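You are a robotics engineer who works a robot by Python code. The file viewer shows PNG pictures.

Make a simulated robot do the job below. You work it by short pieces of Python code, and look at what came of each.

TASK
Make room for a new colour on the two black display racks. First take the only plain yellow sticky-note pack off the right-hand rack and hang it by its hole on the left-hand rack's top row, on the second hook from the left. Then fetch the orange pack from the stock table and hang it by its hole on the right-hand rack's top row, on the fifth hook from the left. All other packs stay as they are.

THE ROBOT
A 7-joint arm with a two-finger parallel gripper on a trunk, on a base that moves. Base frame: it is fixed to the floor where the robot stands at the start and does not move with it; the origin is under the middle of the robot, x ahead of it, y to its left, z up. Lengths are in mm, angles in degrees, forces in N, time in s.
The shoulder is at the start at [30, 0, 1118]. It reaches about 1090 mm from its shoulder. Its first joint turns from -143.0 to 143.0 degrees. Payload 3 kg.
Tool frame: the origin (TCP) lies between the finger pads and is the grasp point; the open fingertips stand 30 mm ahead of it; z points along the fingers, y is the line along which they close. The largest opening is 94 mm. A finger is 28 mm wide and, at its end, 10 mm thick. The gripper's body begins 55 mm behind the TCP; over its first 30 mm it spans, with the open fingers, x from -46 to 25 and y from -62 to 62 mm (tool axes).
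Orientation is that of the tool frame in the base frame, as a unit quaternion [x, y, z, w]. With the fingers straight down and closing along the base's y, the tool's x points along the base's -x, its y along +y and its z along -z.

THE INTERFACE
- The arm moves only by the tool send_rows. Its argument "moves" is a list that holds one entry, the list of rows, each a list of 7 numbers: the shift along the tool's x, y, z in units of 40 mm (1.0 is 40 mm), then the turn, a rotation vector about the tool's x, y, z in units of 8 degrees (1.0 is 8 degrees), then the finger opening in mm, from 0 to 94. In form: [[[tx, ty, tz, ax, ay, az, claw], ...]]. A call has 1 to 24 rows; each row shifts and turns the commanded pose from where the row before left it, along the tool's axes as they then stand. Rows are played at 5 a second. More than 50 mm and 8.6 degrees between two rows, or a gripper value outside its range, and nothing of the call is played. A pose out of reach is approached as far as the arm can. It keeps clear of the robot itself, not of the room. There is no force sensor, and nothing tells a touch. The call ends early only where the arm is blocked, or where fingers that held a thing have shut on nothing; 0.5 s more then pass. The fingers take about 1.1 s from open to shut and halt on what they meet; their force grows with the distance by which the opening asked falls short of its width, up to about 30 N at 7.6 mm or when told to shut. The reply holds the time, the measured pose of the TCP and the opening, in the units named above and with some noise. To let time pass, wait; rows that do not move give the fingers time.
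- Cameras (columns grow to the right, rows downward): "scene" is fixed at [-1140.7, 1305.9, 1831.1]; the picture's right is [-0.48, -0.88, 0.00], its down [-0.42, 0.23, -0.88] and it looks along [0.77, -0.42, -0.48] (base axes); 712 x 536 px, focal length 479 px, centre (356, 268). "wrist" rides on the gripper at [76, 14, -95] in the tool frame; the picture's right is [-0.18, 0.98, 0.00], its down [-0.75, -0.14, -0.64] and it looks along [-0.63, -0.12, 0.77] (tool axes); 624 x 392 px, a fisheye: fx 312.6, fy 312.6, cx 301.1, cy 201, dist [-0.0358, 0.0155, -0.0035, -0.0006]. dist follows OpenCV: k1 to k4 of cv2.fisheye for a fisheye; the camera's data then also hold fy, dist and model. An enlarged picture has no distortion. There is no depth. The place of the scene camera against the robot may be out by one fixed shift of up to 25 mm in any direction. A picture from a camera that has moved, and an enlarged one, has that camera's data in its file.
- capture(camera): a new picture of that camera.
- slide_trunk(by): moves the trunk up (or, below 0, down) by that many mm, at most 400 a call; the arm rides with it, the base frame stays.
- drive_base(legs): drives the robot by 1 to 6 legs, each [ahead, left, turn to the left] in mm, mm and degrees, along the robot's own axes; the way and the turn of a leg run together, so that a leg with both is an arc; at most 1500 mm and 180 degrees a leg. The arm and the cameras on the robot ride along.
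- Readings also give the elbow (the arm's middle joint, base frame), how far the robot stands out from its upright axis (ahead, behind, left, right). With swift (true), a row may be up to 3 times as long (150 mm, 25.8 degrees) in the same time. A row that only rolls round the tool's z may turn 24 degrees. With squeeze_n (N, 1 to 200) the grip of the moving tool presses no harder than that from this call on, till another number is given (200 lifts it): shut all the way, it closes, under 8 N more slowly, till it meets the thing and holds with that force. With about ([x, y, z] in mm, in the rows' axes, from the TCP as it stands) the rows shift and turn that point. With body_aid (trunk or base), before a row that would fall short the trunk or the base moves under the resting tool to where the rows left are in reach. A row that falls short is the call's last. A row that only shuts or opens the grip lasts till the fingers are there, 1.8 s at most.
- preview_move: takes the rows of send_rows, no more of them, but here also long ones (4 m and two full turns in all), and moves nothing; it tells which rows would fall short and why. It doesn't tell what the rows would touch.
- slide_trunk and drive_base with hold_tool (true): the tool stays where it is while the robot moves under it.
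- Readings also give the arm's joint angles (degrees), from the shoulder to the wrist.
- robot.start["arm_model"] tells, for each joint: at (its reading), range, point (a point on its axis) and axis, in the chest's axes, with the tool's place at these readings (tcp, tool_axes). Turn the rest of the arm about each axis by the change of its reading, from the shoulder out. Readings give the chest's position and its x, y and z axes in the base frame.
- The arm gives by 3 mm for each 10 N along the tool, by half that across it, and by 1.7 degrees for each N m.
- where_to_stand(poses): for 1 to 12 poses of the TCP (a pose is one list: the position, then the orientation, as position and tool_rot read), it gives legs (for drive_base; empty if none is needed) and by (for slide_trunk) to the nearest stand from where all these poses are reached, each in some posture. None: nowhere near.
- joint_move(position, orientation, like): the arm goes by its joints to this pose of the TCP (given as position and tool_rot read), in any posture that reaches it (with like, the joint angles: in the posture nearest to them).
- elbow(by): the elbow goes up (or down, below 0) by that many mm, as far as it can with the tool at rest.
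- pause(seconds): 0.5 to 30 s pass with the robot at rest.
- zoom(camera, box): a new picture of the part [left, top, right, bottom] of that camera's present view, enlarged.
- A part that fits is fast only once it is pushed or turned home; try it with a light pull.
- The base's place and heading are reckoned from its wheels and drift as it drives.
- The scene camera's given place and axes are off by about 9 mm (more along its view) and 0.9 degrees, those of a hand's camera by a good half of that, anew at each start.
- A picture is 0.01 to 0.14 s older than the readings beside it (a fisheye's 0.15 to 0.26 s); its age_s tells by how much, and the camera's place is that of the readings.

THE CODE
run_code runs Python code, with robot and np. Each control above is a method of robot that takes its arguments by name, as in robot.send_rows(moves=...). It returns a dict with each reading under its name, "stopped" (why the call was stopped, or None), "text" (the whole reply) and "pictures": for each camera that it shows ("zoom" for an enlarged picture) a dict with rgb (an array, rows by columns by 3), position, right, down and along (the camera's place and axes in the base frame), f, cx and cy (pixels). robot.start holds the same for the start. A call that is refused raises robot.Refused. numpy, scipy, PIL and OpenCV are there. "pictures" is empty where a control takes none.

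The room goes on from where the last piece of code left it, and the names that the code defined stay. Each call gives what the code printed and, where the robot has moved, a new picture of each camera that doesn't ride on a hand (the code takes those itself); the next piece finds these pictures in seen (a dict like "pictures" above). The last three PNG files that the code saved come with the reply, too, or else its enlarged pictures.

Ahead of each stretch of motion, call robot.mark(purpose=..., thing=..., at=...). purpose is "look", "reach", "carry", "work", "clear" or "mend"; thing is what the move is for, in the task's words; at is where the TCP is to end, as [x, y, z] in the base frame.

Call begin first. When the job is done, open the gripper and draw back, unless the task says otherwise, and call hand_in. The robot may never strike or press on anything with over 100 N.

Request:
begin()

```text
The code runs in /workdir/runs/start0.
t: 0.0
position: [452.5, -118.4, 1475.8]
tool_rot: [0.0, 1.0, 0.0, -0.001]
gripper_width: 94.1
joint angles: [-1.8, 5.2, 8.2, 11.5, -17.7, 38.8, -10.8]
elbow: [228.5, -74.6, 1682.9]
trunk travel left (down, up): [-210.0, 180.0]
robot x, y, heading: [0.0, 2.7, 0.2]
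stands out: [515.0, 297.0, 270.0, 271.0]
chest position: [1.2, 0.5, 1203.0]
chest axes: [[1.0, 0.0, -0.0017], [0.0, 1.0, 0.0002], [0.0017, -0.0002, 1.0]]
at 0 s; pictures: scene
```

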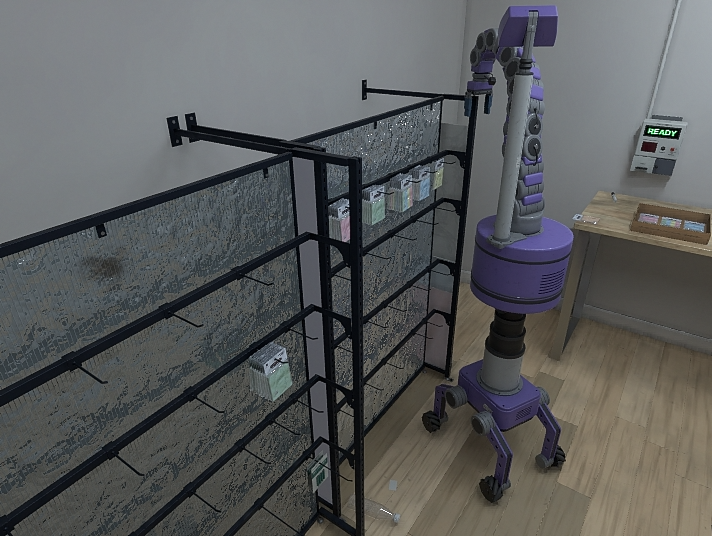

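```python
from PIL import Image
import json
print(robot.start.keys())
print(robot.start['text'])
print(robot.start['arm_model'])
for k,v in robot.start['pictures'].items():
    print(k,{a:b for a,b in v.items() if a!='rgb'})
w=robot.capture(camera='wrist')
print(w['text'])
p=w['pictures']['wrist']; print({a:b for a,b in p.items() if a!='rgb'})
Image.fromarray(p['rgb']).resize((1248,784)).save('w0.png')
z=robot.zoom(camera='scene',box=[320,130,480,250])
print({a:b for a,b in z['pictures']['zoom'].items() if a!='rgb'}, z['pictures']['zoom']['rgb'].shape)
Image.fromarray(z['pictures']['zoom']['rgb']).save('z0.png')
z1=robot.zoom(camera='scene',box=[560,160,712,274])
Image.fromarray(z1['pictures']['zoom']['rgb']).save('z1.png')
```

```text
dict_keys(['stopped', 'text', 't', 'position', 'tool_rot', 'gripper_width', 'joint angles', 'elbow', 'trunk travel left (down, up)', 'robot x, y, heading', 'stands out', 'chest position', 'chest axes', 'pictures', 'arm_model'])
t: 0.0
position: [452.5, -118.4, 1475.8]
tool_rot: [0.0, 1.0, 0.0, -0.001]
gripper_width: 94.1
joint angles: [-1.8, 5.2, 8.2, 11.5, -17.7, 38.8, -10.8]
elbow: [228.5, -74.6, 1682.9]
trunk travel left (down, up): [-210.0, 180.0]
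robot x, y, heading: [0.0, 2.7, 0.2]
stands out: [515.0, 297.0, 270.0, 271.0]
chest position: [1.2, 0.5, 1203.0]
chest axes: [[1.0, 0.0, -0.0017], [0.0, 1.0, 0.0002], [0.0017, -0.0002, 1.0]]
{'at': [-1.81, 5.23, 8.19, 11.5, -17.66, 38.84, -10.83], 'range': [[-141.0, 141.0], [-24.0, 37.0], [-36.0, 36.0], [-17.0, 37.0], [-164.0, 164.0], [-39.0, 39.0], [-172.0, 172.0]], 'point': [[28.1, 0.2, -84.1], [46.3, 0.8, 135.9], [83.1, -7.7, 266.6], [226.7, -74.8, 480.0], [286.6, -86.3, 510.6], [447.6, -117.1, 470.5], [447.7, -117.1, 410.5]], 'axis': [[0.0017, -0.0002, -1.0], [-0.0949, 2.9985, -0.0006], [1.9254, 0.0608, -0.5377], [0.1818, 3.8454, 1.0861], [0.8779, -0.1682, 0.4484], [0.5639, 2.9465, 0.0009], [0.0021, -0.0001, -1.0]], 'slides': [False, False, False, False, False, False, False], 'tcp': [448.0, -117.1, 275.5], 'tool_axes': [[-1.0, 0.0001, -0.0021], [0.0001, 1.0, -0.0001], [0.0021, -0.0001, -1.0]]}
scene {'position': array([-1140.7,  1305.9,  1831.1]), 'right': array([-0.4763, -0.8793,  0.    ]), 'down': array([-0.4198,  0.2274, -0.8787]), 'along': array([ 0.7726, -0.4185, -0.4775]), 'f': 478.6, 'cx': 356.0, 'cy': 268.0, 'age_s': 0.026}
wrist {'position': array([ 377.1, -102.4, 1569.8]), 'right': array([ 0.1835,  0.983 , -0.0019]), 'down': array([ 0.7549, -0.1397,  0.6408]), 'along': array([ 0.6296, -0.119 , -0.7677]), 'f': 312.6, 'cx': 301.1, 'cy': 201.0, 'fy': 312.6, 'dist': array([-0.0358,  0.0155, -0.0035, -0.0006]), 'model': 'fisheye', 'age_s': 0.178}
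taken
{'position': array([ 377.1, -102.4, 1569.8]), 'right': array([ 0.1835,  0.983 , -0.0019]), 'down': array([ 0.7549, -0.1397,  0.6408]), 'along': array([ 0.6296, -0.119 , -0.7677]), 'f': 312.6, 'cx': 301.1, 'cy': 201.0, 'fy': 312.6, 'dist': array([-0.0358,  0.0155, -0.0035, -0.0006]), 'model': 'fisheye', 'age_s': 0.178}
{'position': array([-1140.7,  1305.9,  1831.1]), 'right': array([-0.4763, -0.8793,  0.    ]), 'down': array([-0.4198,  0.2274, -0.8787]), 'along': array([ 0.7726, -0.4185, -0.4775]), 'f': 2130.0, 'cx': 160.2, 'cy': 615.1, 'age_s': 0.026} (536, 712, 3)
at 0 s; pictures: w0.png, z0.png, z1.png
```

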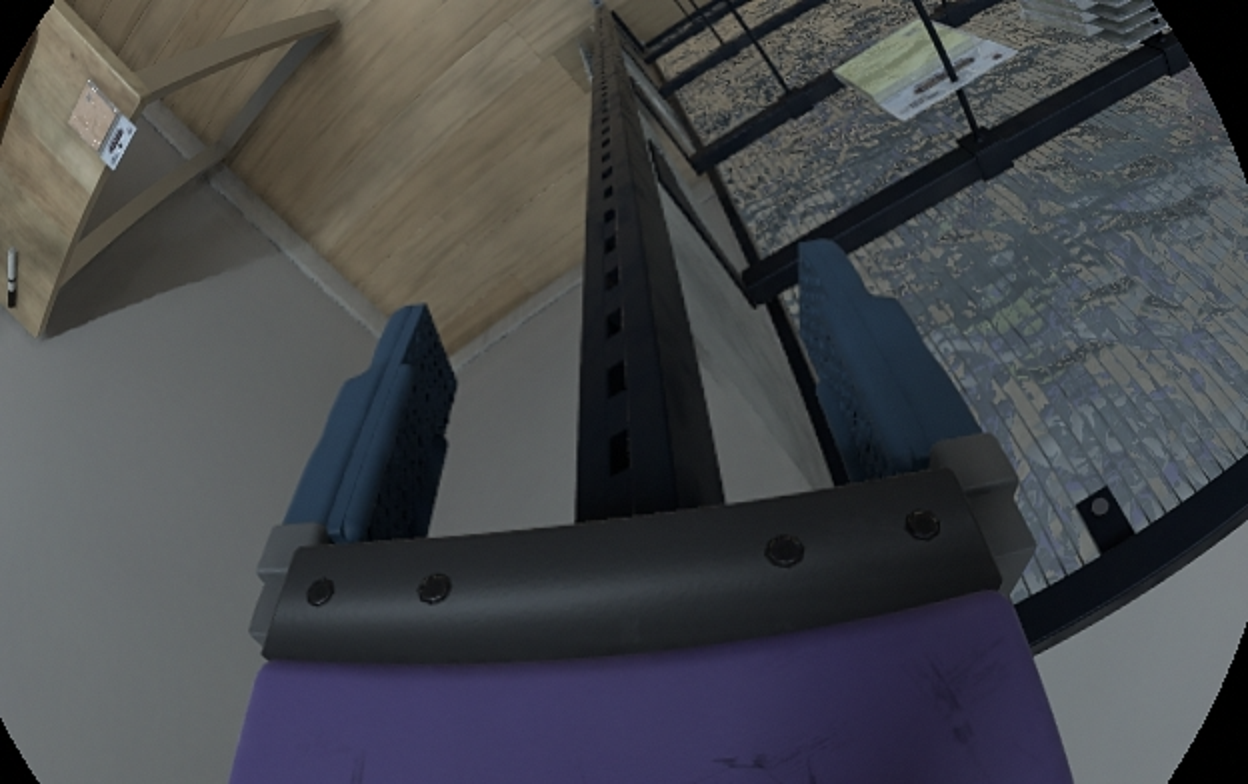

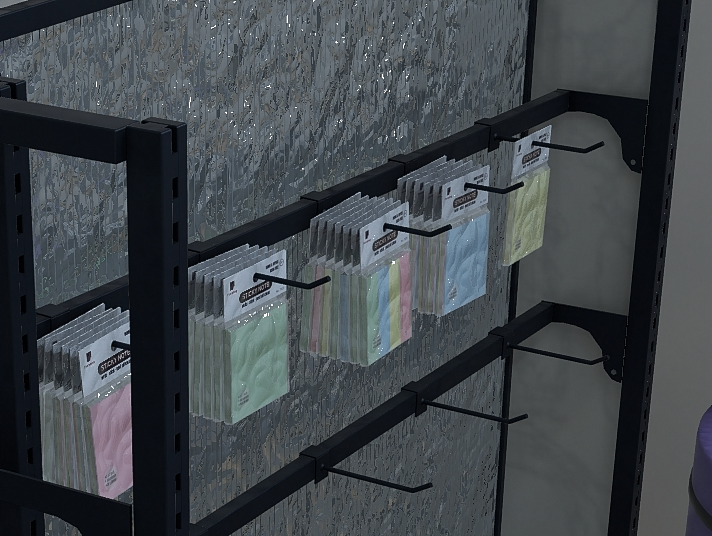

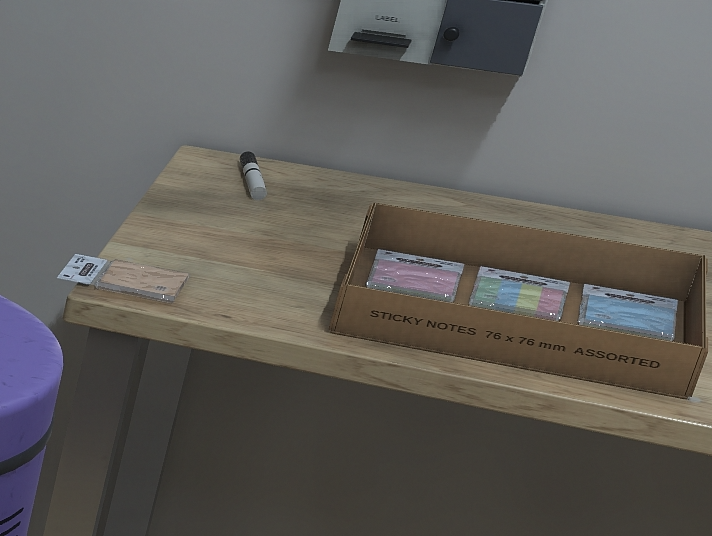

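```python
import cv2
from scipy.spatial.transform import Rotation as R
S0=robot.start['pictures']['scene']; W0=p; Z0=z['pictures']['zoom']; Z1=z1['pictures']['zoom']
def ray(c,u,v):
    if c.get('model')=='fisheye':
        K=np.array([[c['f'],0,c['cx']],[0,c['fy'],c['cy']],[0,0,1]])
        xd=(u-c['cx'])/c['f']; yd=(v-c['cy'])/c['fy']; td=np.hypot(xd,yd); t=td; k=c['dist']
        for i in range(30):
            t=td/(1+k[0]*t**2+k[1]*t**4+k[2]*t**6+k[3]*t**8)
        d=np.array([np.sin(t)*xd/max(td,1e-9),np.sin(t)*yd/max(td,1e-9),np.cos(t)])
    else:
        d=np.array([(u-c['cx'])/c['f'],(v-c['cy'])/c['f'],1.])
    d=d[0]*np.array(c['right'])+d[1]*np.array(c['down'])+d[2]*np.array(c['along'])
    return np.array(c['position'],float),d/np.linalg.norm(d)
def proj(c,P):
    q=np.array(P,float)-c['position']; x,y,zz=q@c['right'],q@c['down'],q@c['along']
    if c.get('model')=='fisheye':
        r=np.hypot(x,y); t=np.arctan2(r,zz); k=c['dist']; td=t*(1+k[0]*t**2+k[1]*t**4+k[2]*t**6+k[3]*t**8)
        return np.array([c['cx']+c['f']*td*x/r,c['cy']+c['fy']*td*y/r])
    return np.array([c['cx']+c['f']*x/zz,c['cy']+c['f']*y/zz])
def onz(c,u,v,zz):
    o,d=ray(c,u,v); return o+d*(zz-o[2])/d[2]
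def onplane(c,u,v,p0,n):
    o,d=ray(c,u,v); n=np.array(n,float); return o+d*((np.array(p0)-o)@n)/(d@n)
def tri(obs):
    A=np.zeros((3,3));b=np.zeros(3);rs=[]
    for c,u,v in obs:
        o,d=ray(c,u,v);M=np.eye(3)-np.outer(d,d);A+=M;b+=M@o;rs.append((o,M))
    P=np.linalg.solve(A,b)
    return P,[round(float(np.linalg.norm(M@(P-o))),1) for o,M in rs]
np.set_printoptions(precision=2,suppress=True,linewidth=160)
for n,u,v in [('R post right foot',448,377),('mid post foot',360,545),('table leg',555,359),('back R',425,366)]:
    print(n,onz(S0,u,v,0))
def zoom(cam,box,name=None):
    r=robot.zoom(camera=cam,box=box)['pictures']['zoom']
    if name: Image.fromarray(r['rgb']).save(name)
    return r
Z2=zoom('scene',[0,200,340,456],'z2.png')
Z3=zoom('scene',[300,330,574,536],'z3.png')
Z4=zoom('wrist',[390,0,550,100],'z4.png')
print(Z4['rgb'].shape,{a:b for a,b in Z4.items() if a!='rgb'})
print('yellow hole',tri([(Z0,536,144),(W0,951/2,76/2)]))
print('hook root',tri([(Z0,496,138),(W0,977/2,135/2)]))
```

```text
R post right foot [ 441.29 -141.79   -0.  ]
mid post foot [-164.58  759.51    0.  ]
table leg [ 264.74 -798.76   -0.  ]
back R [580.51 -83.12   0.  ]
(624, 624, 3) {'position': array([ 377.1, -102.4, 1569.8]), 'right': array([ 0.18,  0.98, -0.  ]), 'down': array([ 0.75, -0.14,  0.64]), 'along': array([ 0.63, -0.12, -0.77]), 'f': 592.1, 'cx': -181.1, 'cy': 739.5, 'age_s': 0.178}
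yellow hole (array([ 433.64,   60.16, 1267.85]), [10.2, 10.2])
hook root (array([ 468.16,   79.21, 1267.49]), [8.9, 8.9])
at 0 s; pictures: z2.png, z3.png, z4.png
```

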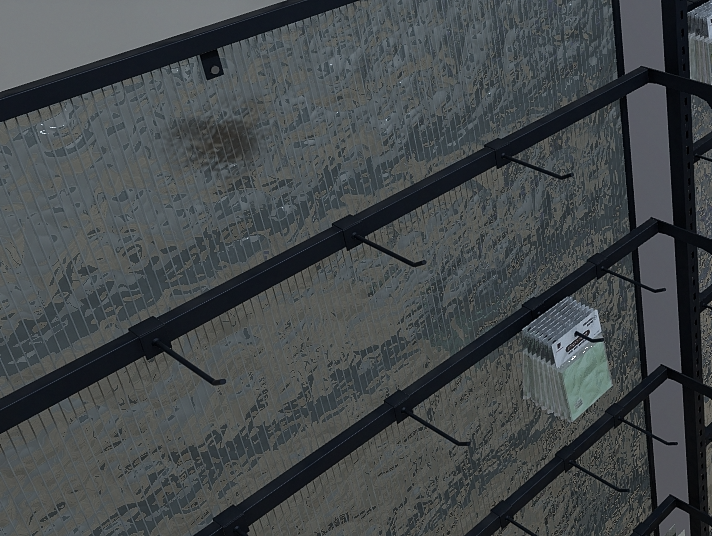

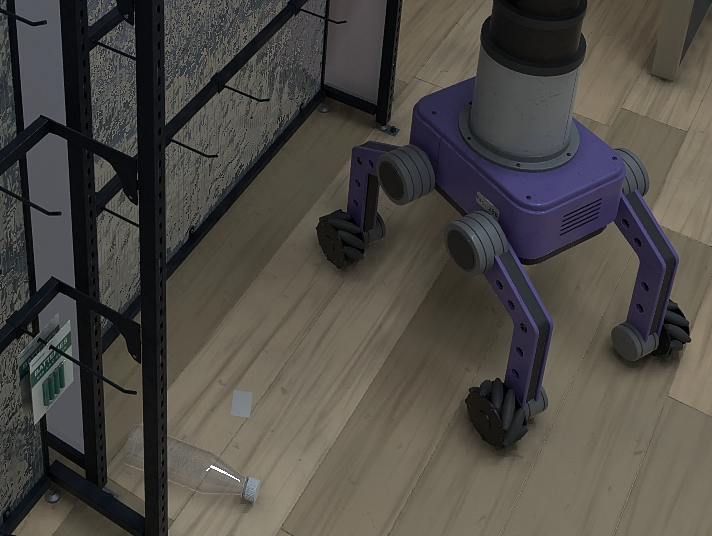

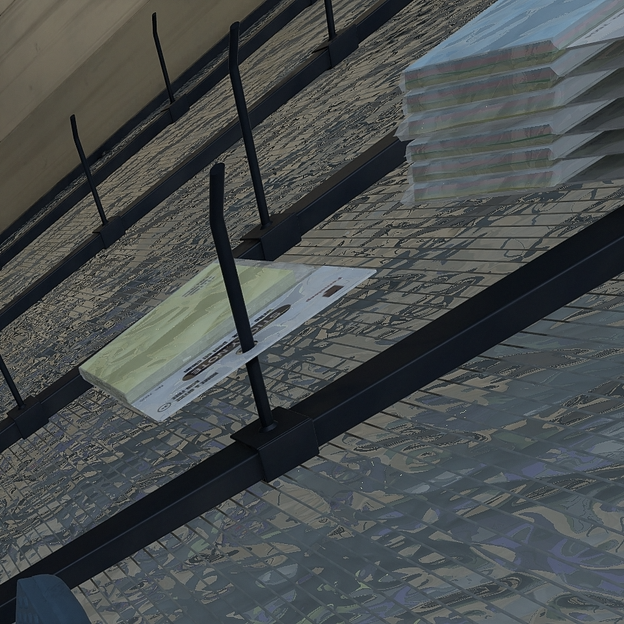

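```python
Z5=zoom('scene',[420,40,553,140],'z5.png')
print('tcp in scene',proj(Z5,[452.5,-118.4,1475.8]),proj(Z5,[452.5,-118.4+52,1445.8]),proj(Z5,[452.5,-118.4-52,1445.8]))
print('post foot wrist',onz(W0,299,3,0))
Z6=zoom('wrist',[240,0,400,150],'z6.png')
Z7=zoom('wrist',[10,20,90,100],'z7.png')
print('tip',tri([(Z0,604,144),(Z4,218,166)]))
print('bend',tri([(Z0,585,151),(Z4,217,222)]))
print('hole',tri([(Z0,535,144),(Z4,248,346)]))
print('root',tri([(Z0,496,138),(Z4,268,425)]))
print('pack top corners',tri([(Z0,551,125),(Z4,160,422)]),tri([(Z0,515,140),(Z4,376,270)]))
print('pack bottom corners',tri([(Z0,542,245),(Z4,80,370)]),tri([(Z0,509,265),(Z4,214,261)]))
```

```text
tcp in scene [290.8  347.56] [234.27 393.49] [337.19 381.39]
post foot wrist [ 458.38 -130.72    0.  ]
tip (array([ 373.99,   30.94, 1277.93]), [11.3, 11.3])
bend (array([ 390.3 ,   38.71, 1268.68]), [11.3, 11.3])
hole (array([ 434.72,   61.29, 1268.22]), [10.9, 10.9])
root (array([ 469.22,   79.36, 1267.9 ]), [9.9, 9.9])
pack top corners (array([ 455.96,   26.74, 1276.25]), [10.6, 10.6]) (array([ 416.85,   96.77, 1280.5 ]), [8.9, 8.9])
pack bottom corners (array([ 452.48,   29.92, 1158.1 ]), [12.0, 12.0]) (array([ 414.89,   95.98, 1159.74]), [10.5, 10.5])
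at 0 s; pictures: z5.png, z6.png, z7.png
```

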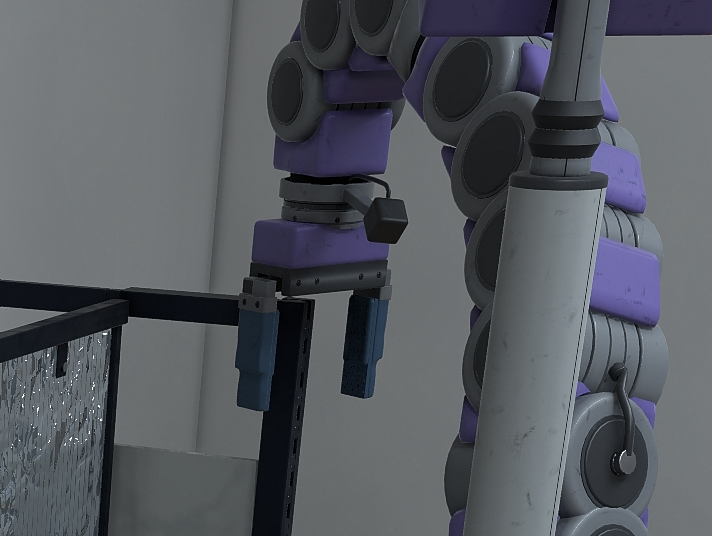

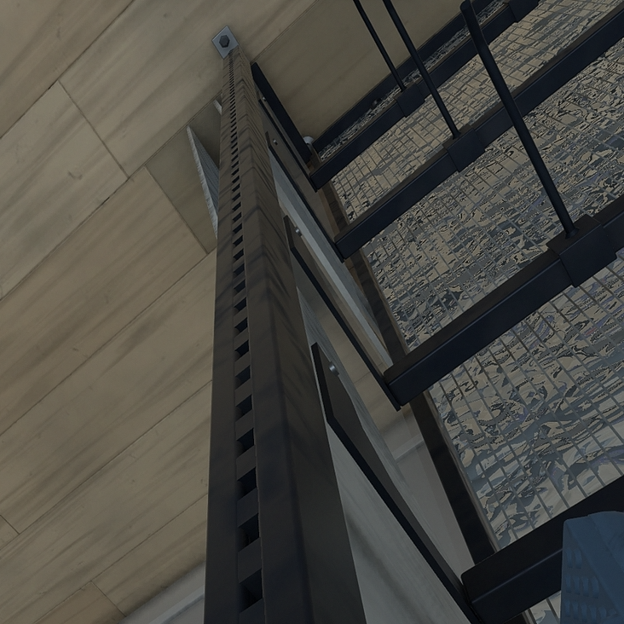

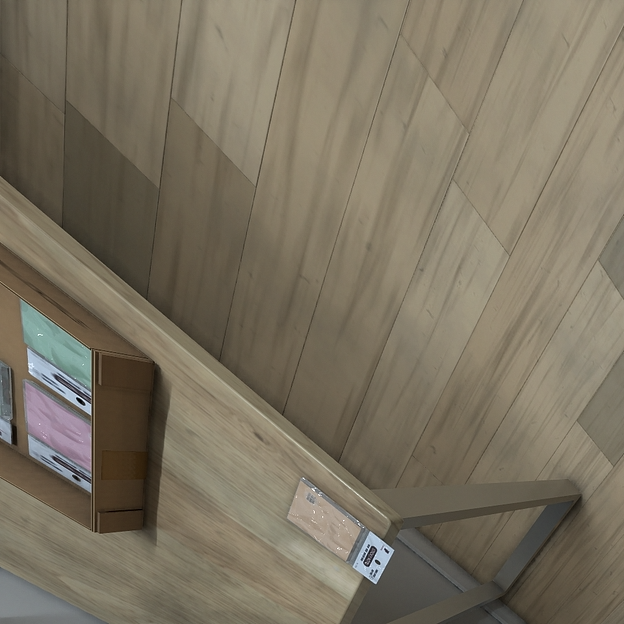

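```python
from scipy.optimize import least_squares
def corr(c,x):
    c=dict(c); Rm=R.from_rotvec(np.radians(x[3:6])).as_matrix()
    c['position']=np.array(c['position'])+x[:3]
    for k in('right','down','along'): c[k]=Rm@np.array(c[k])
    return c
Z8=zoom('scene',[565,200,625,245],'z8.png')
Z9=zoom('wrist',[32,36,72,88],'z9.png')
Z10=zoom('scene',[400,330,480,390],'z10.png')
for nm,c,pts in[('R clips',Z0,[(50,311),(200,249),(315,196),(402,158),(487,121)]),('L roots',Z2,[(157,344),(354,235),(503,156)])]:
    Q=np.array([onz(c,u,v,1285 if nm[0]=='R' else 1268) for u,v in pts]);print(nm,Q,np.linalg.norm(np.diff(Q,axis=0),axis=1));d=Q[0]-Q[-1];print(np.degrees(np.arctan2(d[1],d[0])))
Q=np.array([onz(Z4,u,v,1282) for u,v in[(70,600),(624,274)]]);d=Q[1]-Q[0];print(Q,np.degrees(np.arctan2(d[1],d[0])))
```

```text
R clips [[ 188.96  676.93 1285.  ]
 [ 257.47  513.   1285.  ]
 [ 330.45  360.83 1285.  ]
 [ 387.65  234.   1285.  ]
 [ 449.52   96.31 1285.  ]] [177.67 168.77 139.13 150.95]
114.16882319261389
L roots [[-307.75 1429.4  1268.  ]
 [-213.61 1251.39 1268.  ]
 [-125.81 1072.64 1268.  ]] [201.37 199.15]
117.02112953159197
[[ 542.85    1.14 1282.  ]
 [ 441.62  197.46 1282.  ]] 117.27869165989652
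at 0 s; pictures: z8.png, z9.png, z10.png
```

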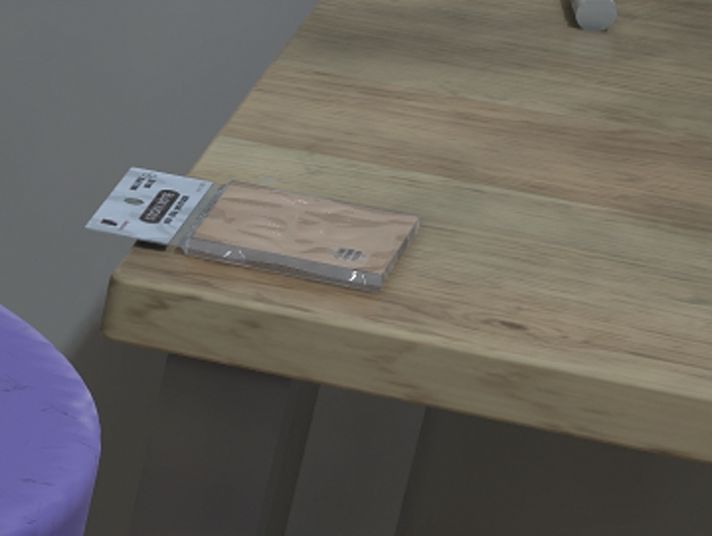

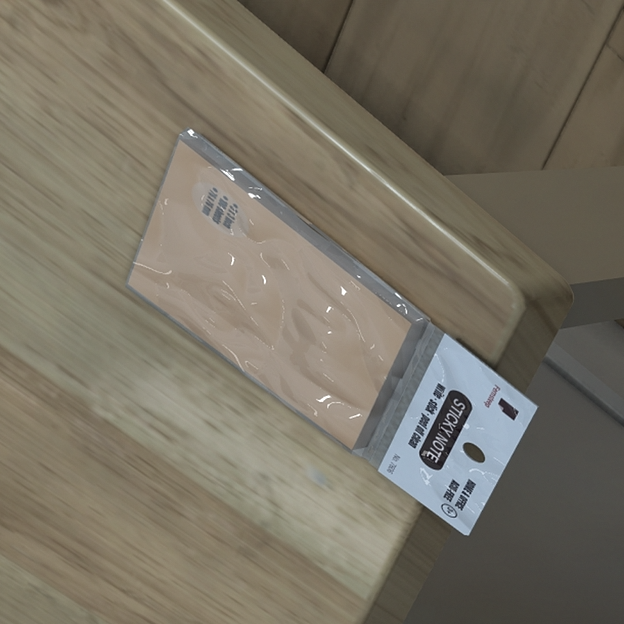

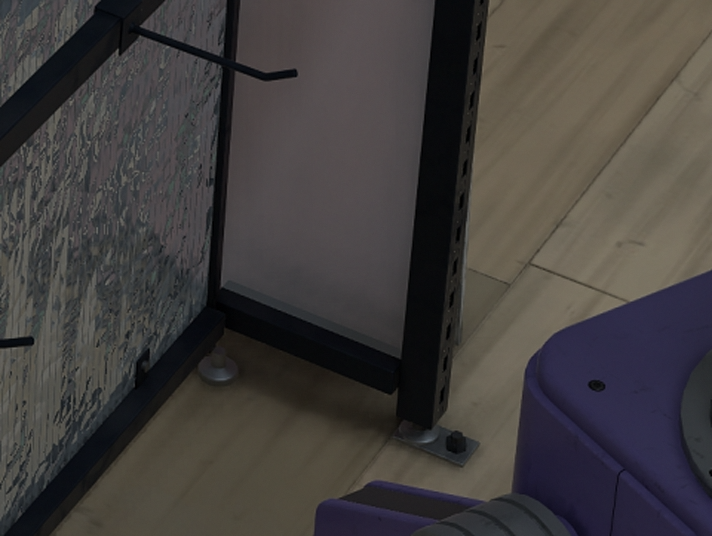

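```python
Z11=zoom('wrist',[160,130,260,230])
Z12=zoom('wrist',[375,100,475,200])
def pose(r): return np.array(r['position'],float),R.from_quat(r['tool_rot']).as_matrix()
P0,R0=pose(robot.start)
def draw(c,pts,name,col=(255,0,0)):
    im=c['rgb'].copy()
    im=(255*(im/255.)**0.6).astype(np.uint8)
    for P in pts:
        u=proj(c,P); cv2.drawMarker(im,(int(round(u[0])),int(round(u[1]))),col,cv2.MARKER_CROSS,9,1)
    Image.fromarray(im).save(name)
pts=[P0+R0@np.array([x,s*y,30]) for x in(-14,14) for y in (47,57) for s in(-1,1)]
draw(Z11,pts,'a.png');draw(Z12,pts,'b.png')
Z13=zoom('scene',[455,80,505,120]);draw(Z13,pts,'c.png')
print(R0.T@(W0['position']-P0),[R0.T@W0[k] for k in('right','down','along')])
```

```text
[ 75.59  16.   -93.85] [array([-0.18,  0.98,  0.  ]), array([-0.75, -0.14, -0.64]), array([-0.63, -0.12,  0.77])]
at 0 s; pictures: a.png, b.png, c.png
```

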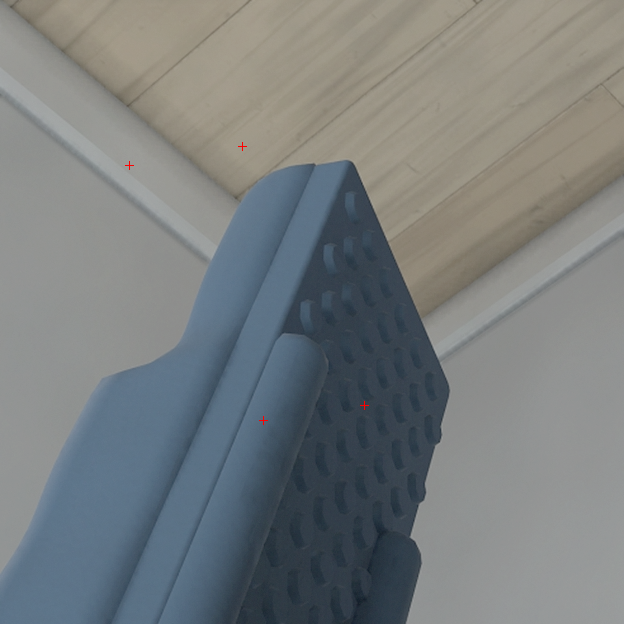

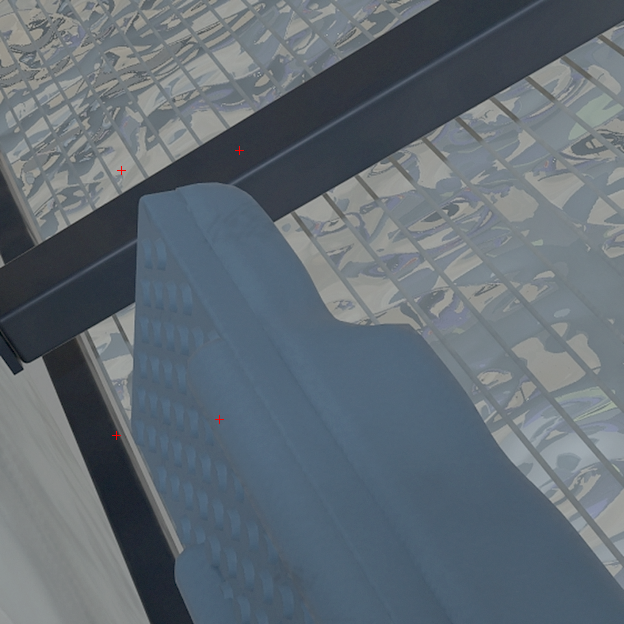

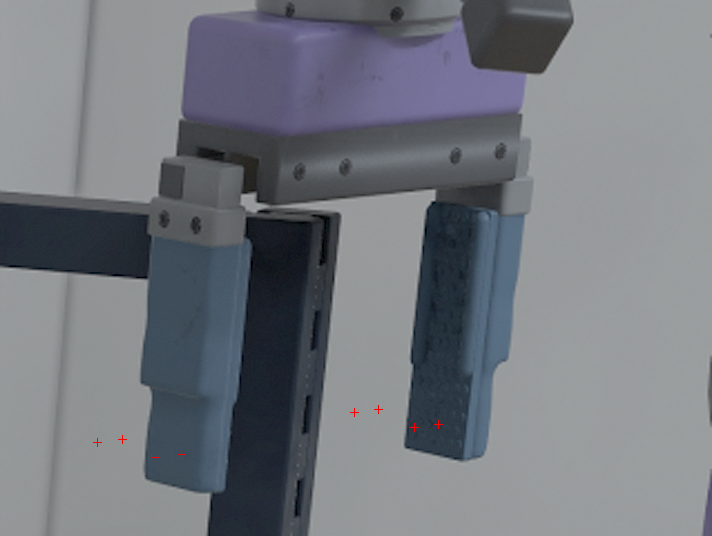

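```python
# nominal camera in tool frame
CT=np.array([76,14,-95.])
def camR(c): 
    M=np.array([c['right'],c['down'],c['along']]).T; U,_,V=np.linalg.svd(M); return U@V
np.set_printoptions(precision=4);print(R0.T@camR(W0));np.set_printoptions(precision=2)
def wc(c,x):  # correction in camera frame
    c=dict(c); M=camR(c); c['position']=np.array(c['position'])+M@x[:3]; M=M@R.from_rotvec(np.radians(x[3:6])).as_matrix()
    c['right'],c['down'],c['along']=M.T; return c
pairs={'bolt':((Z10,456,437),(Z6,224,41)),'ohole':((Z8,133,202),(Z9,474,453)),'oh1':((Z8,85,229),(Z9,537,406)),'oh2':((Z8,132,167),(Z9,467,535)),
'ob1':((Z8,381,275),(Z9,181,139)),'ob2':((Z8,419,217),(Z9,128,286)),'tip':((Z0,603,144),(Z4,218,166)),'bend':((Z0,585,151),(Z4,217,222)),'hole':((Z0,535,144),(Z4,248,346)),
'root':((Z0,496,138),(Z4,268,425)),'yt1':((Z0,551,125),(Z4,160,422)),'yt2':((Z0,515,140),(Z4,376,270))}
RC=R0.T@camR(W0)
Pt0=W0['position']-R0@CT
fw=[(Z11,350,160,[13,-47,30]),(Z11,450,390,[-13,-47,30]),(Z12,139,194,[13,47,30]),(Z12,132,432,[-13,47,30])]
fs=[(Z13,404,448,[-13,-47,30]),(Z13,465,461,[13,-47,30]),(Z13,226,490,[13,47,30])]
def dist_ray(c,u,v,P):
    o,d=ray(c,u,v); e=(P-o)-d*((P-o)@d); return e
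def res(x):
    r=[]
    for k,(a,b) in pairs.items():
        A=(wc(a[0],x[:6]),)+a[1:];B=(wc(b[0],x[6:]),)+b[1:]
        P,_=tri([A,B]); r+=list(dist_ray(*A,P)/1.0)
        if k=='bolt': r.append((P[2]-12)/3)
    for c,u,v,q in fw: r+=list(dist_ray(wc(c,x[6:]),u,v,Pt0+R0@np.array(q))/0.8)
    for c,u,v,q in fs: r+=list(dist_ray(wc(c,x[:6]),u,v,Pt0+R0@np.array(q))/1.5)
    r+=list(x/np.array([15,15,18,.6,.6,.6,3,3,5,.4,.4,.4]))
    return np.array(r)
s=least_squares(res,np.zeros(12));print(s.x,s.cost)
XS,XW=s.x[:6],s.x[6:]
a=np.radians(27.2);N=np.array([np.cos(a),np.sin(a),0]);L=np.array([-np.sin(a),np.cos(a),0]);UP=np.array([0,0,1.])
RM=np.array([N,L,UP])
PT={}
for k,(a_,b) in pairs.items():
    P,e=tri([(wc(a_[0],XS),)+a_[1:],(wc(b[0],XW),)+b[1:]]);PT[k]=P;print(k,P,RM@P,e)
for zz in (1250,1270,1290):
  print([RM@onz(wc(Z2,XS),u,v,zz) for u,v in[(157,344),(354,235),(503,156)]])
print('mid foot',RM@onz(wc(Z3,XS),52,497,5),RM@onz(wc(Z3,XS),250,490,20),RM@onz(wc(S0,XS),555,359,0))
```

```text
[[-0.1835 -0.7536 -0.6312]
 [ 0.983  -0.1397 -0.119 ]
 [ 0.0015 -0.6423  0.7665]]
[ 0.49 -5.27  7.58  0.17 -0.39 -0.17 -2.53  0.58 -9.76  0.03 -0.27  0.04] 4.940494713579023
bolt [ 439.01 -138.27   11.87] [ 327.26 -323.65   11.87] [0.1, 0.1]
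ohole [ 361.48 -779.48  891.29] [ -34.79 -858.52  891.29] [0.1, 0.1]
oh1 [ 351.38 -737.79  890.47] [ -24.72 -816.82  890.47] [0.1, 0.1]
oh2 [ 388.7  -810.98  891.88] [ -24.99 -898.97  891.88] [0.0, 0.0]
ob1 [ 249.25 -793.74  895.9 ] [-141.13 -819.9   895.9 ] [0.3, 0.3]
ob2 [ 283.89 -862.15  896.25] [-141.59 -896.57  896.25] [0.2, 0.2]
tip [ 375.79   38.46 1284.25] [ 351.81 -137.57 1284.25] [0.0, 0.0]
bend [ 392.     45.89 1274.84] [ 369.63 -138.37 1274.84] [0.5, 0.5]
hole [ 437.12   69.03 1273.29] [ 420.33 -138.41 1273.29] [0.5, 0.5]
root [ 472.33   87.44 1272.33] [ 460.07 -138.13 1272.33] [0.1, 0.1]
yt1 [ 459.09   34.02 1281.07] [ 423.87 -179.59 1281.07] [0.0, 0.0]
yt2 [ 418.55  105.25 1285.6 ] [ 420.38  -97.71 1285.6 ] [1.1, 1.1]
[array([ 418.23, 1398.75, 1250.  ]), array([ 422.85, 1189.36, 1250.  ]), array([ 421.22,  981.97, 1250.  ])]
[array([ 389.67, 1408.24, 1270.  ]), array([ 394.13, 1206.05, 1270.  ]), array([ 392.56, 1005.79, 1270.  ])]
[array([ 361.12, 1417.73, 1290.  ]), array([ 365.42, 1222.74, 1290.  ]), array([ 363.91, 1029.6 , 1290.  ])]
mid foot [405.74 754.76   5.  ] [152.8  577.36  20.  ] [-101.01 -850.36    0.  ]
at 0 s; pictures: none, as the robot has not moved
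```

```python
print('R back foot',RM@onz(wc(Z10,XS),218,372,5))
AM=robot.start['arm_model']
def fk(q,full=False):
    Rm=np.eye(3);t=np.zeros(3);pts=[]
    for i in range(7):
        p_=np.array(AM['point'][i]);Ri=R.from_rotvec(np.array(AM['axis'][i])*np.radians(q[i]-AM['at'][i])).as_matrix()
        pts.append(Rm@p_+t)
        t=t+Rm@(p_-Ri@p_);Rm=Rm@Ri
    P=Rm@np.array(AM['tcp'])+t;T=Rm@np.array(AM['tool_axes']).T
    return (P,T,pts) if full else (P,T)
RH=np.array([UP,np.cross(N,UP),N]).T
print(np.linalg.det(RH))
qH=R.from_matrix(RH).as_quat()
def rm(n,l,z): return RM.T@np.array([n,l,z],float)
ps=[list(rm(n,-138,1222))+list(qH) for n in (230,300,400)]
r=robot.where_to_stand(poses=ps);print(r['text'])
lo=np.array(AM['range'])[:,0];hi=np.array(AM['range'])[:,1]
def ik(P,T,base,cz,q0,w=0.02):
    Rb=R.from_euler('z',base[2],degrees=True).as_matrix();c=np.array([base[0],base[1],cz])
    Pc=Rb.T@(P-c);Tc=Rb.T@T
    def f(q):
        p_,t_=fk(q);return np.r_[p_-Pc,300*R.from_matrix(t_@Tc.T).as_rotvec(),w*(q-q0)*np.array([1,3,2,4,1,3,1])]
    s=least_squares(f,np.clip(q0,lo+1e-3,hi-1e-3),bounds=(lo,hi));return s.x,np.linalg.norm(s.fun[:6])
rng=np.random.default_rng(0)
for bn,bl,h in[(-300,0,0),(-400,0,0),(-400,-138,27),(-500,-138,27),(-300,150,0),(-400,200,0)]:
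    b=rm(bn,bl,0);print(bn,bl,h)
    for j5,j6,j7 in[(0,0,170),(0,0,-170),(160,10,0),(-160,10,0),(90,-10,90),(-90,10,-90)]:
        q,e=ik(rm(250,-138,1222),RH,[b[0],b[1],h],1203,np.array([0,10,0,20,j5,j6,j7.]));print('   ',q,round(e,1))
```

```text
Traceback (most recent call last):
  File "code7", line 29
    q,e=ik(rm(250,-138,1222),RH,[b[0],b[1],h],1203,np.array([0,10,0,20,j5,j6,j7.]));print('   ',q,round(e,1))
                                                                                ^
SyntaxError: invalid syntax
at 0 s; pictures: none, as the robot has not moved
```

```python
print('R back foot',RM@onz(wc(Z10,XS),218,372,5))
AM=robot.start['arm_model']
def fk(q,full=False):
    Rm=np.eye(3);t=np.zeros(3);pts=[]
    for i in range(7):
        p_=np.array(AM['point'][i]);Ri=R.from_rotvec(np.array(AM['axis'][i])*np.radians(q[i]-AM['at'][i])).as_matrix()
        pts.append(Rm@p_+t)
        t=t+Rm@(p_-Ri@p_);Rm=Rm@Ri
    P=Rm@np.array(AM['tcp'])+t;T=Rm@np.array(AM['tool_axes']).T
    return (P,T,pts) if full else (P,T)
RH=np.array([UP,np.cross(N,UP),N]).T
print(np.linalg.det(RH))
qH=R.from_matrix(RH).as_quat()
def rm(n,l,z): return RM.T@np.array([n,l,z],float)
fl=lambda v:[float(i) for i in v]
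ps=[fl(rm(n,-138,1222))+fl(qH) for n in (230,300,400)]
r=robot.where_to_stand(poses=ps);print(r['text'])
lo=np.array(AM['range'])[:,0];hi=np.array(AM['range'])[:,1]
def ik(P,T,base,cz,q0,w=0.02):
    Rb=R.from_euler('z',base[2],degrees=True).as_matrix();c=np.array([base[0],base[1],cz])
    Pc=Rb.T@(P-c);Tc=Rb.T@T
    def f(q):
        p_,t_=fk(q);return np.r_[p_-Pc,300*R.from_matrix(t_@Tc.T).as_rotvec(),w*(q-q0)*np.array([1,3,2,4,1,3,1])]
    s=least_squares(f,np.clip(q0,lo+1e-3,hi-1e-3),bounds=(lo,hi),max_nfev=60);return s.x,np.linalg.norm(s.fun[:6])
for bn,bl,h in[(-300,0,0),(-400,0,0),(-400,-138,27),(-500,-138,27),(-400,200,0)]:
    b=rm(bn,bl,0);print(bn,bl,h)
    for j5,j6,j7 in[(0,0,170),(0,0,-170),(160,10,0),(-160,10,0)]:
        q,e=ik(rm(250,-138,1222),RH,[b[0],b[1],h],1203,np.array([0.,10,0,20,j5,j6,j7]));print('   ',q,round(e,1))
```

```text
R back foot [ 482.51 -300.61    5.  ]
1.0
legs: [[-150.0, 150.0, 0.0]]
by: 0.0
-300 0 0
    [-30.75  19.39  20.76  24.69 -34.56 -21.75 172.  ] 0.0
    [  -5.47   21.25   -7.75   25.06   -7.95  -25.26 -171.14] 0.0
    [-18.62  23.57  34.34  37.   112.59  29.92 -52.94] 0.1
    [   9.05   20.61  -36.     37.   -146.21   39.     48.29] 10.9
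-400 0 0
    [-54.35  14.88  36.    16.89 -47.88 -11.08 172.  ] 28.4
    [  -8.37   21.19   -6.72   18.93   -8.68  -16.96 -168.47] 0.0
    [ -8.97  21.44   2.77  32.98 156.04  34.66  -8.72] 0.0
    [  13.87   19.62  -31.4    30.56 -164.     32.64   30.91] 0.0
-400 -138 27
    [-21.27  19.88  19.13  19.42 -16.37 -16.63 172.  ] 0.0
    [  29.36   18.48  -27.83   17.41   27.96  -13.93 -172.  ] 0.1
    [ -8.14  21.03  12.88  34.63 164.    36.67 -17.38] 0.0
    [   2.98   21.11  -10.21   34.59 -164.     36.64   14.94] 0.0
-500 -138 27
    [ 23.93  22.48 -17.61  10.61  22.62  -7.74 172.  ] 0.0
    [ -34.21   21.9    23.49    9.94  -27.45   -7.23 -172.  ] 0.0
    [-19.28  22.32  18.87  26.23 164.    27.5  -12.3 ] 0.0
    [  13.99   22.58  -16.18   26.09 -164.     27.37    9.96] 0.0
-400 200 0
    [-40.09  13.21  36.    16.66 -56.75  -8.52 172.  ] 116.9
    [   8.44   23.42   -5.9    13.06  -38.69  -13.82 -144.66] 0.0
    [ 15.2   23.61   1.87  23.77 133.03  26.44   9.42] 0.0
    [ -44.65   28.5    28.61    3.3   -80.99  -13.39 -106.65] 0.0
at 0 s; pictures: scene
```

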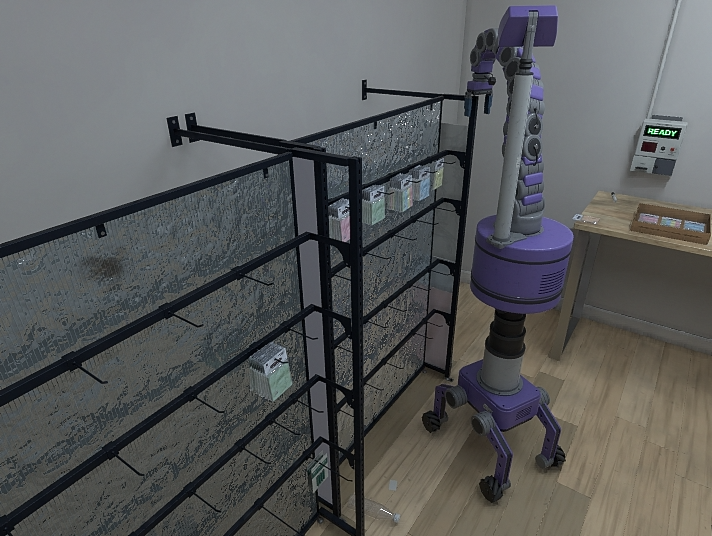

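```python
Z14=zoom('wrist',[250,130,400,280]);draw(Z14,[],'a.png')
for nm,c,X,pts in[('wrist',W0,XW,[(288,258),(315,257),(361,249)]),('scene',Z13,XS,[(340,215),(310,222),(314,530),(284,530),(207,530)])]:
    for u,v in pts:
        o,d=ray(wc(c,X),u,v);print(nm,u,v,o,np.degrees(np.arctan2(d[1],d[0])))
def xy(o1,o2):
    a,da=ray(*o1);b,db=ray(*o2);t=np.linalg.solve(np.array([da[:2],-db[:2]]).T,(b-a)[:2]);return b+db*t[1]
for w_,s_ in[((288,258),(340,215)),((327,255),(310,222)),((361,249),(207,530))]:
    P=xy((wc(W0,XW),)+w_,(wc(Z13,XS),)+s_);print(P,RM@P)
for u,v in[(430,430),(490,500),(557,466),(712,536),(712,350),(400,536)]:print(onz(wc(S0,XS),u,v,0),RM@onz(wc(S0,XS),u,v,0))
```

```text
wrist 288 258 [ 370.93 -103.81 1577.67] -14.117153428295818
wrist 315 257 [ 370.93 -103.81 1577.67] -7.706693541785355
wrist 361 249 [ 370.93 -103.81 1577.67] 3.433274636631975
scene 340 215 [-1132.87  1301.1   1832.11] -41.73788481089575
scene 310 222 [-1132.87  1301.1   1832.11] -41.50328106137138
scene 314 530 [-1132.87  1301.1   1832.11] -41.82251094671774
scene 284 530 [-1132.87  1301.1   1832.11] -41.57623490106116
scene 207 530 [-1132.87  1301.1   1832.11] -40.9418032381123
[ 469.71 -128.65 1516.63] [ 358.96 -329.13 1516.63]
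[ 463.76 -111.65 1516.59] [ 361.45 -311.29 1516.59]
[ 479.13  -97.32 1422.98] [ 381.66 -305.56 1422.98]
[200.89 177.57   0.  ] [259.84  66.11   0.  ]
[-233.81  179.66    0.  ] [-125.83  266.67    0.  ]
[-245.55 -208.22    0.  ] [-313.57  -72.96    0.  ]
[-767.57 -486.32    0.  ] [-904.98  -81.68    0.  ]
[  -91.7  -1716.93     0.  ] [ -866.36 -1485.15     0.  ]
[-187.59  602.35    0.  ] [108.49 621.48   0.  ]
at 0 s; pictures: a.png
```

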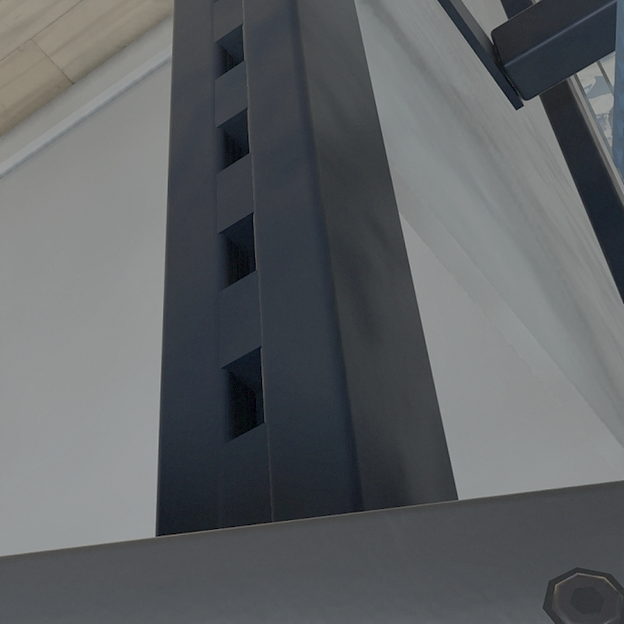

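```python
q0=np.array(robot.start['joint angles'])
for bn,bl in[(-330,-380),(-380,-380),(-380,-320),(-430,-380)]:
    b=rm(bn,bl,0);print(bn,bl,b)
    for P in [(170,-190,1290),(290,-138,1222),(400,-138,1222)]:
        az=np.degrees(np.arctan2(P[1]-bl,P[0]-200-bn))+27.2
        q,e=ik(rm(*P),RH,[b[0],b[1],0],1203,np.array([-az,20,0,20,35,-18,150]));print('   ',P,q,round(e,1))
b=rm(-380,-380,0)
q1,e=ik(rm(170,-190,1290),RH,[b[0],b[1],0],1203,np.array([-55,20,0,20,35,-18,150]))
for t in np.linspace(0,1,9):
    P,T,pts=fk(q0+(q1-q0)*t,True);print(RM@(P+b+[0,0,1203]),RM@T[:,2])
```

```text
-330 -380 [-119.81 -488.82    0.  ]
    (170, -190, 1290) [-56.39  17.97   0.8   27.51  28.79 -25.41 171.56] 0.0
    (290, -138, 1222) [-54.3   21.85   0.7   18.02  33.13 -17.61 157.92] 0.0
    (400, -138, 1222) [-50.82  24.58   2.61   9.71  40.68  -9.77 141.68] 0.0
-380 -380 [-164.28 -511.68    0.  ]
    (170, -190, 1290) [-53.19  17.78   0.76  24.69  27.51 -21.72 166.76] 0.0
    (290, -138, 1222) [-51.94  22.72   1.02  14.66  34.96 -14.22 152.05] 0.0
    (400, -138, 1222) [-54.78  28.66   7.83   2.4   64.15  -4.44 115.44] 0.2
-380 -320 [-191.71 -458.31    0.  ]
    (170, -190, 1290) [-46.39  17.65   0.41  26.08  19.97 -22.87 172.  ] 0.0
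    (290, -138, 1222) [-45.42  22.    -0.41  16.41  27.42 -14.96 160.24] 0.0
    (400, -138, 1222) [-44.9   25.74   3.26   6.6   39.8   -5.96 140.18] 0.0
-430 -380 [-208.75 -534.53    0.  ]
    (170, -190, 1290) [-50.25  18.04   0.56  21.76  27.52 -18.22 162.6 ] 0.0
    (290, -138, 1222) [-50.79  24.18   2.18  10.65  39.25 -10.57 143.89] 0.0
    (400, -138, 1222) [-53.51  29.16   8.7    1.35  69.25  -2.49 110.27] 42.8
[ -35.14 -689.33 1479.09] [ 0. -0. -1.]
[  68.75 -647.87 1428.8 ] [ 0.21 -0.07 -0.98]
[ 154.89 -579.38 1385.61] [ 0.41 -0.05 -0.91]
[ 215.86 -496.15 1350.67] [ 0.6  0.  -0.8]
[ 249.73 -411.2  1323.9 ] [ 0.74  0.06 -0.67]
[ 258.51 -334.75 1304.45] [ 0.85  0.09 -0.51]
[ 245.85 -272.45 1291.75] [ 0.93  0.08 -0.35]
[ 215.39 -225.21 1286.41] [ 0.98  0.04 -0.18]
[ 170. -190. 1290.] [ 1. -0. -0.]
at 0 s; pictures: none, as the robot has not moved
```

```python
b=rm(-365,-425,0);print(b)
robot.mark(purpose='reach',thing='plain yellow sticky-note pack',at=fl(rm(160,-180,1290)))
r=robot.drive_base(legs=[[-115,-35,0],[float(b[0]+115),float(b[1]+35),0]]);print(r['text'])
q0=np.array(r['joint angles']);ch=np.array(r['chest position']);hd=r['robot x, y, heading'][2]
q1,e=ik(rm(160,-180,1290),RH,[ch[0],ch[1],hd],ch[2],np.array([-60,18,0,25,35,-22,160]));print(q1,e)
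for t in np.linspace(0,1,9):
    P,T,pts=fk(q0+(q1-q0)*t,True);print(RM@(P+ch),max((RM@(P+ch+T@np.array(v)))[0] for v in[(14,57,30),(14,-57,30),(-14,57,30),(-14,-57,30),(100,14,-80)]))
W1=robot.capture(camera='wrist')['pictures']['wrist'];Image.fromarray(W1['rgb']).resize((1248,784)).save('a.png')
r1=r
```

```text
[-130.37 -544.84    0.  ]
t: 4.0
position: [325.3, -652.8, 1476.4]
tool_rot: [0.004, 1.0, -0.001, 0.0]
gripper_width: 94.1
joint angles: [-2.0, 5.2, 8.0, 11.5, -17.4, 38.8, -10.4]
elbow: [103.5, -610.2, 1680.6]
trunk travel left (down, up): [-210.0, 180.0]
robot x, y, heading: [-126.5, -538.5, -0.5]
stands out: [515.0, 296.0, 260.0, 268.0]
chest position: [-126.5, -535.7, 1201.8]
chest axes: [[1.0, -0.0077, -0.0018], [0.0077, 1.0, 0.0005], [0.0018, -0.0006, 1.0]]
[-60.36  17.86   0.39  25.03  34.87 -22.71 165.  ] 0.0007315227757823153
[ -10.06 -725.09 1478.69] 28.60806544812773
[  99.91 -672.32 1427.73] 151.51622262879866
[ 187.72 -589.54 1384.64] 248.69323784333642
[ 245.56 -492.57 1350.45] 309.6809998651653
[ 272.76 -397.22 1324.44] 333.98147190246834
[ 273.06 -315.01 1305.08] 329.3999786086726
[ 251.41 -251.48 1291.73] 300.2602658986602
[ 212.03 -206.52 1285.79] 250.8291291817794
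[ 157.9  -175.49 1290.  ] 188.3945294906679
at 4 s; pictures: scene, a.png
```

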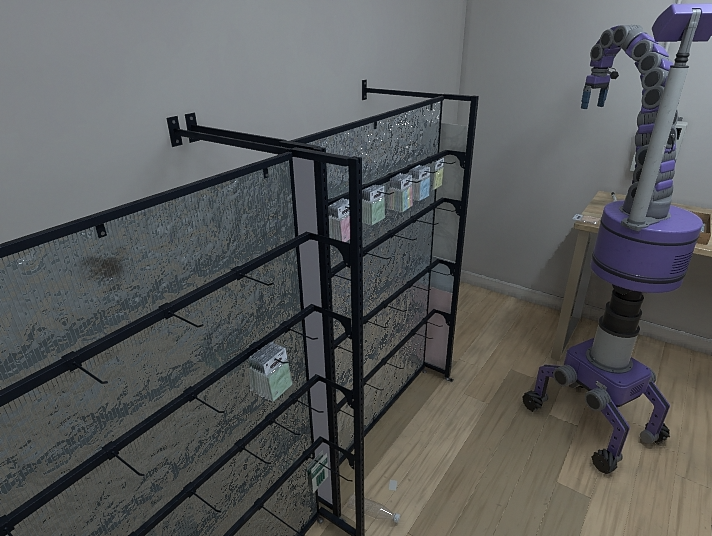

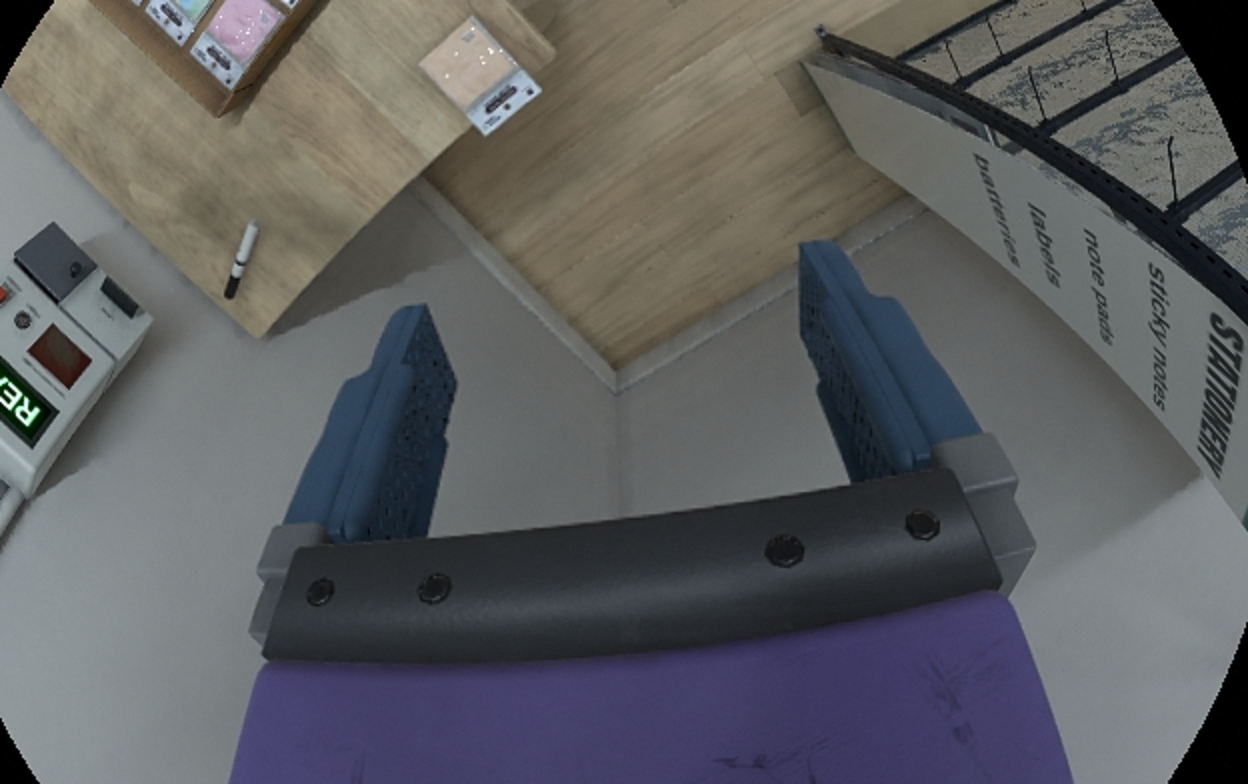

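```python
O1=zoom('wrist',[203,2,283,72],'a.png')
B1=zoom('wrist',[390,2,430,42],'b.png')
for Pn in[(120,-180,1290),(100,-100,1290),(120,-80,1290),(120,-80,1240),(80,-80,1280),(100,-60,1280),(60,-100,1260)]:
    q1,e=ik(rm(*Pn),RH,[ch[0],ch[1],hd],ch[2],np.array([-72,18,0,25,45,-22,160]))
    m=[]
    for t in np.linspace(0,1,17):
        P,T,pts=fk(q0+(q1-q0)*t,True);m.append((max((RM@(P+ch+T@np.array(v)))[0] for v in[(14,57,30),(14,-57,30),(-14,57,30),(-14,-57,30),(100,14,-80)]),(RM@(P+ch))[1]))
    print(Pn,q1,round(e,1),np.array(max(m)))
```

```text
(120, -180, 1290) [-63.13  17.94   0.03  27.14  36.7  -25.22 169.6 ] 0.0 [ 319.79 -379.34]
(100, -100, 1290) [-71.97  18.18  -0.09  24.85  47.54 -23.86 161.24] 0.0 [ 332.61 -316.34]
(120, -80, 1290) [-72.06  18.45   0.23  23.01  48.82 -22.43 155.94] 0.0 [ 345.5 -313.8]
(120, -80, 1240) [-72.02  20.82   0.01  22.28  48.01 -23.34 159.33] 0.0 [ 355.27 -316.03]
(80, -80, 1280) [-75.2   18.77  -0.33  24.69  50.94 -24.44 161.2 ] 0.0 [ 332.35 -294.28]
(100, -60, 1280) [-75.13  19.04   0.02  22.82  51.95 -23.06 155.68] 0.0 [ 345.65 -292.59]
(60, -100, 1260) [-75.18  19.71  -0.86  26.24  50.22 -26.31 168.49] 0.0 [ 324.09 -350.91]
at 4 s; pictures: a.png, b.png
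```

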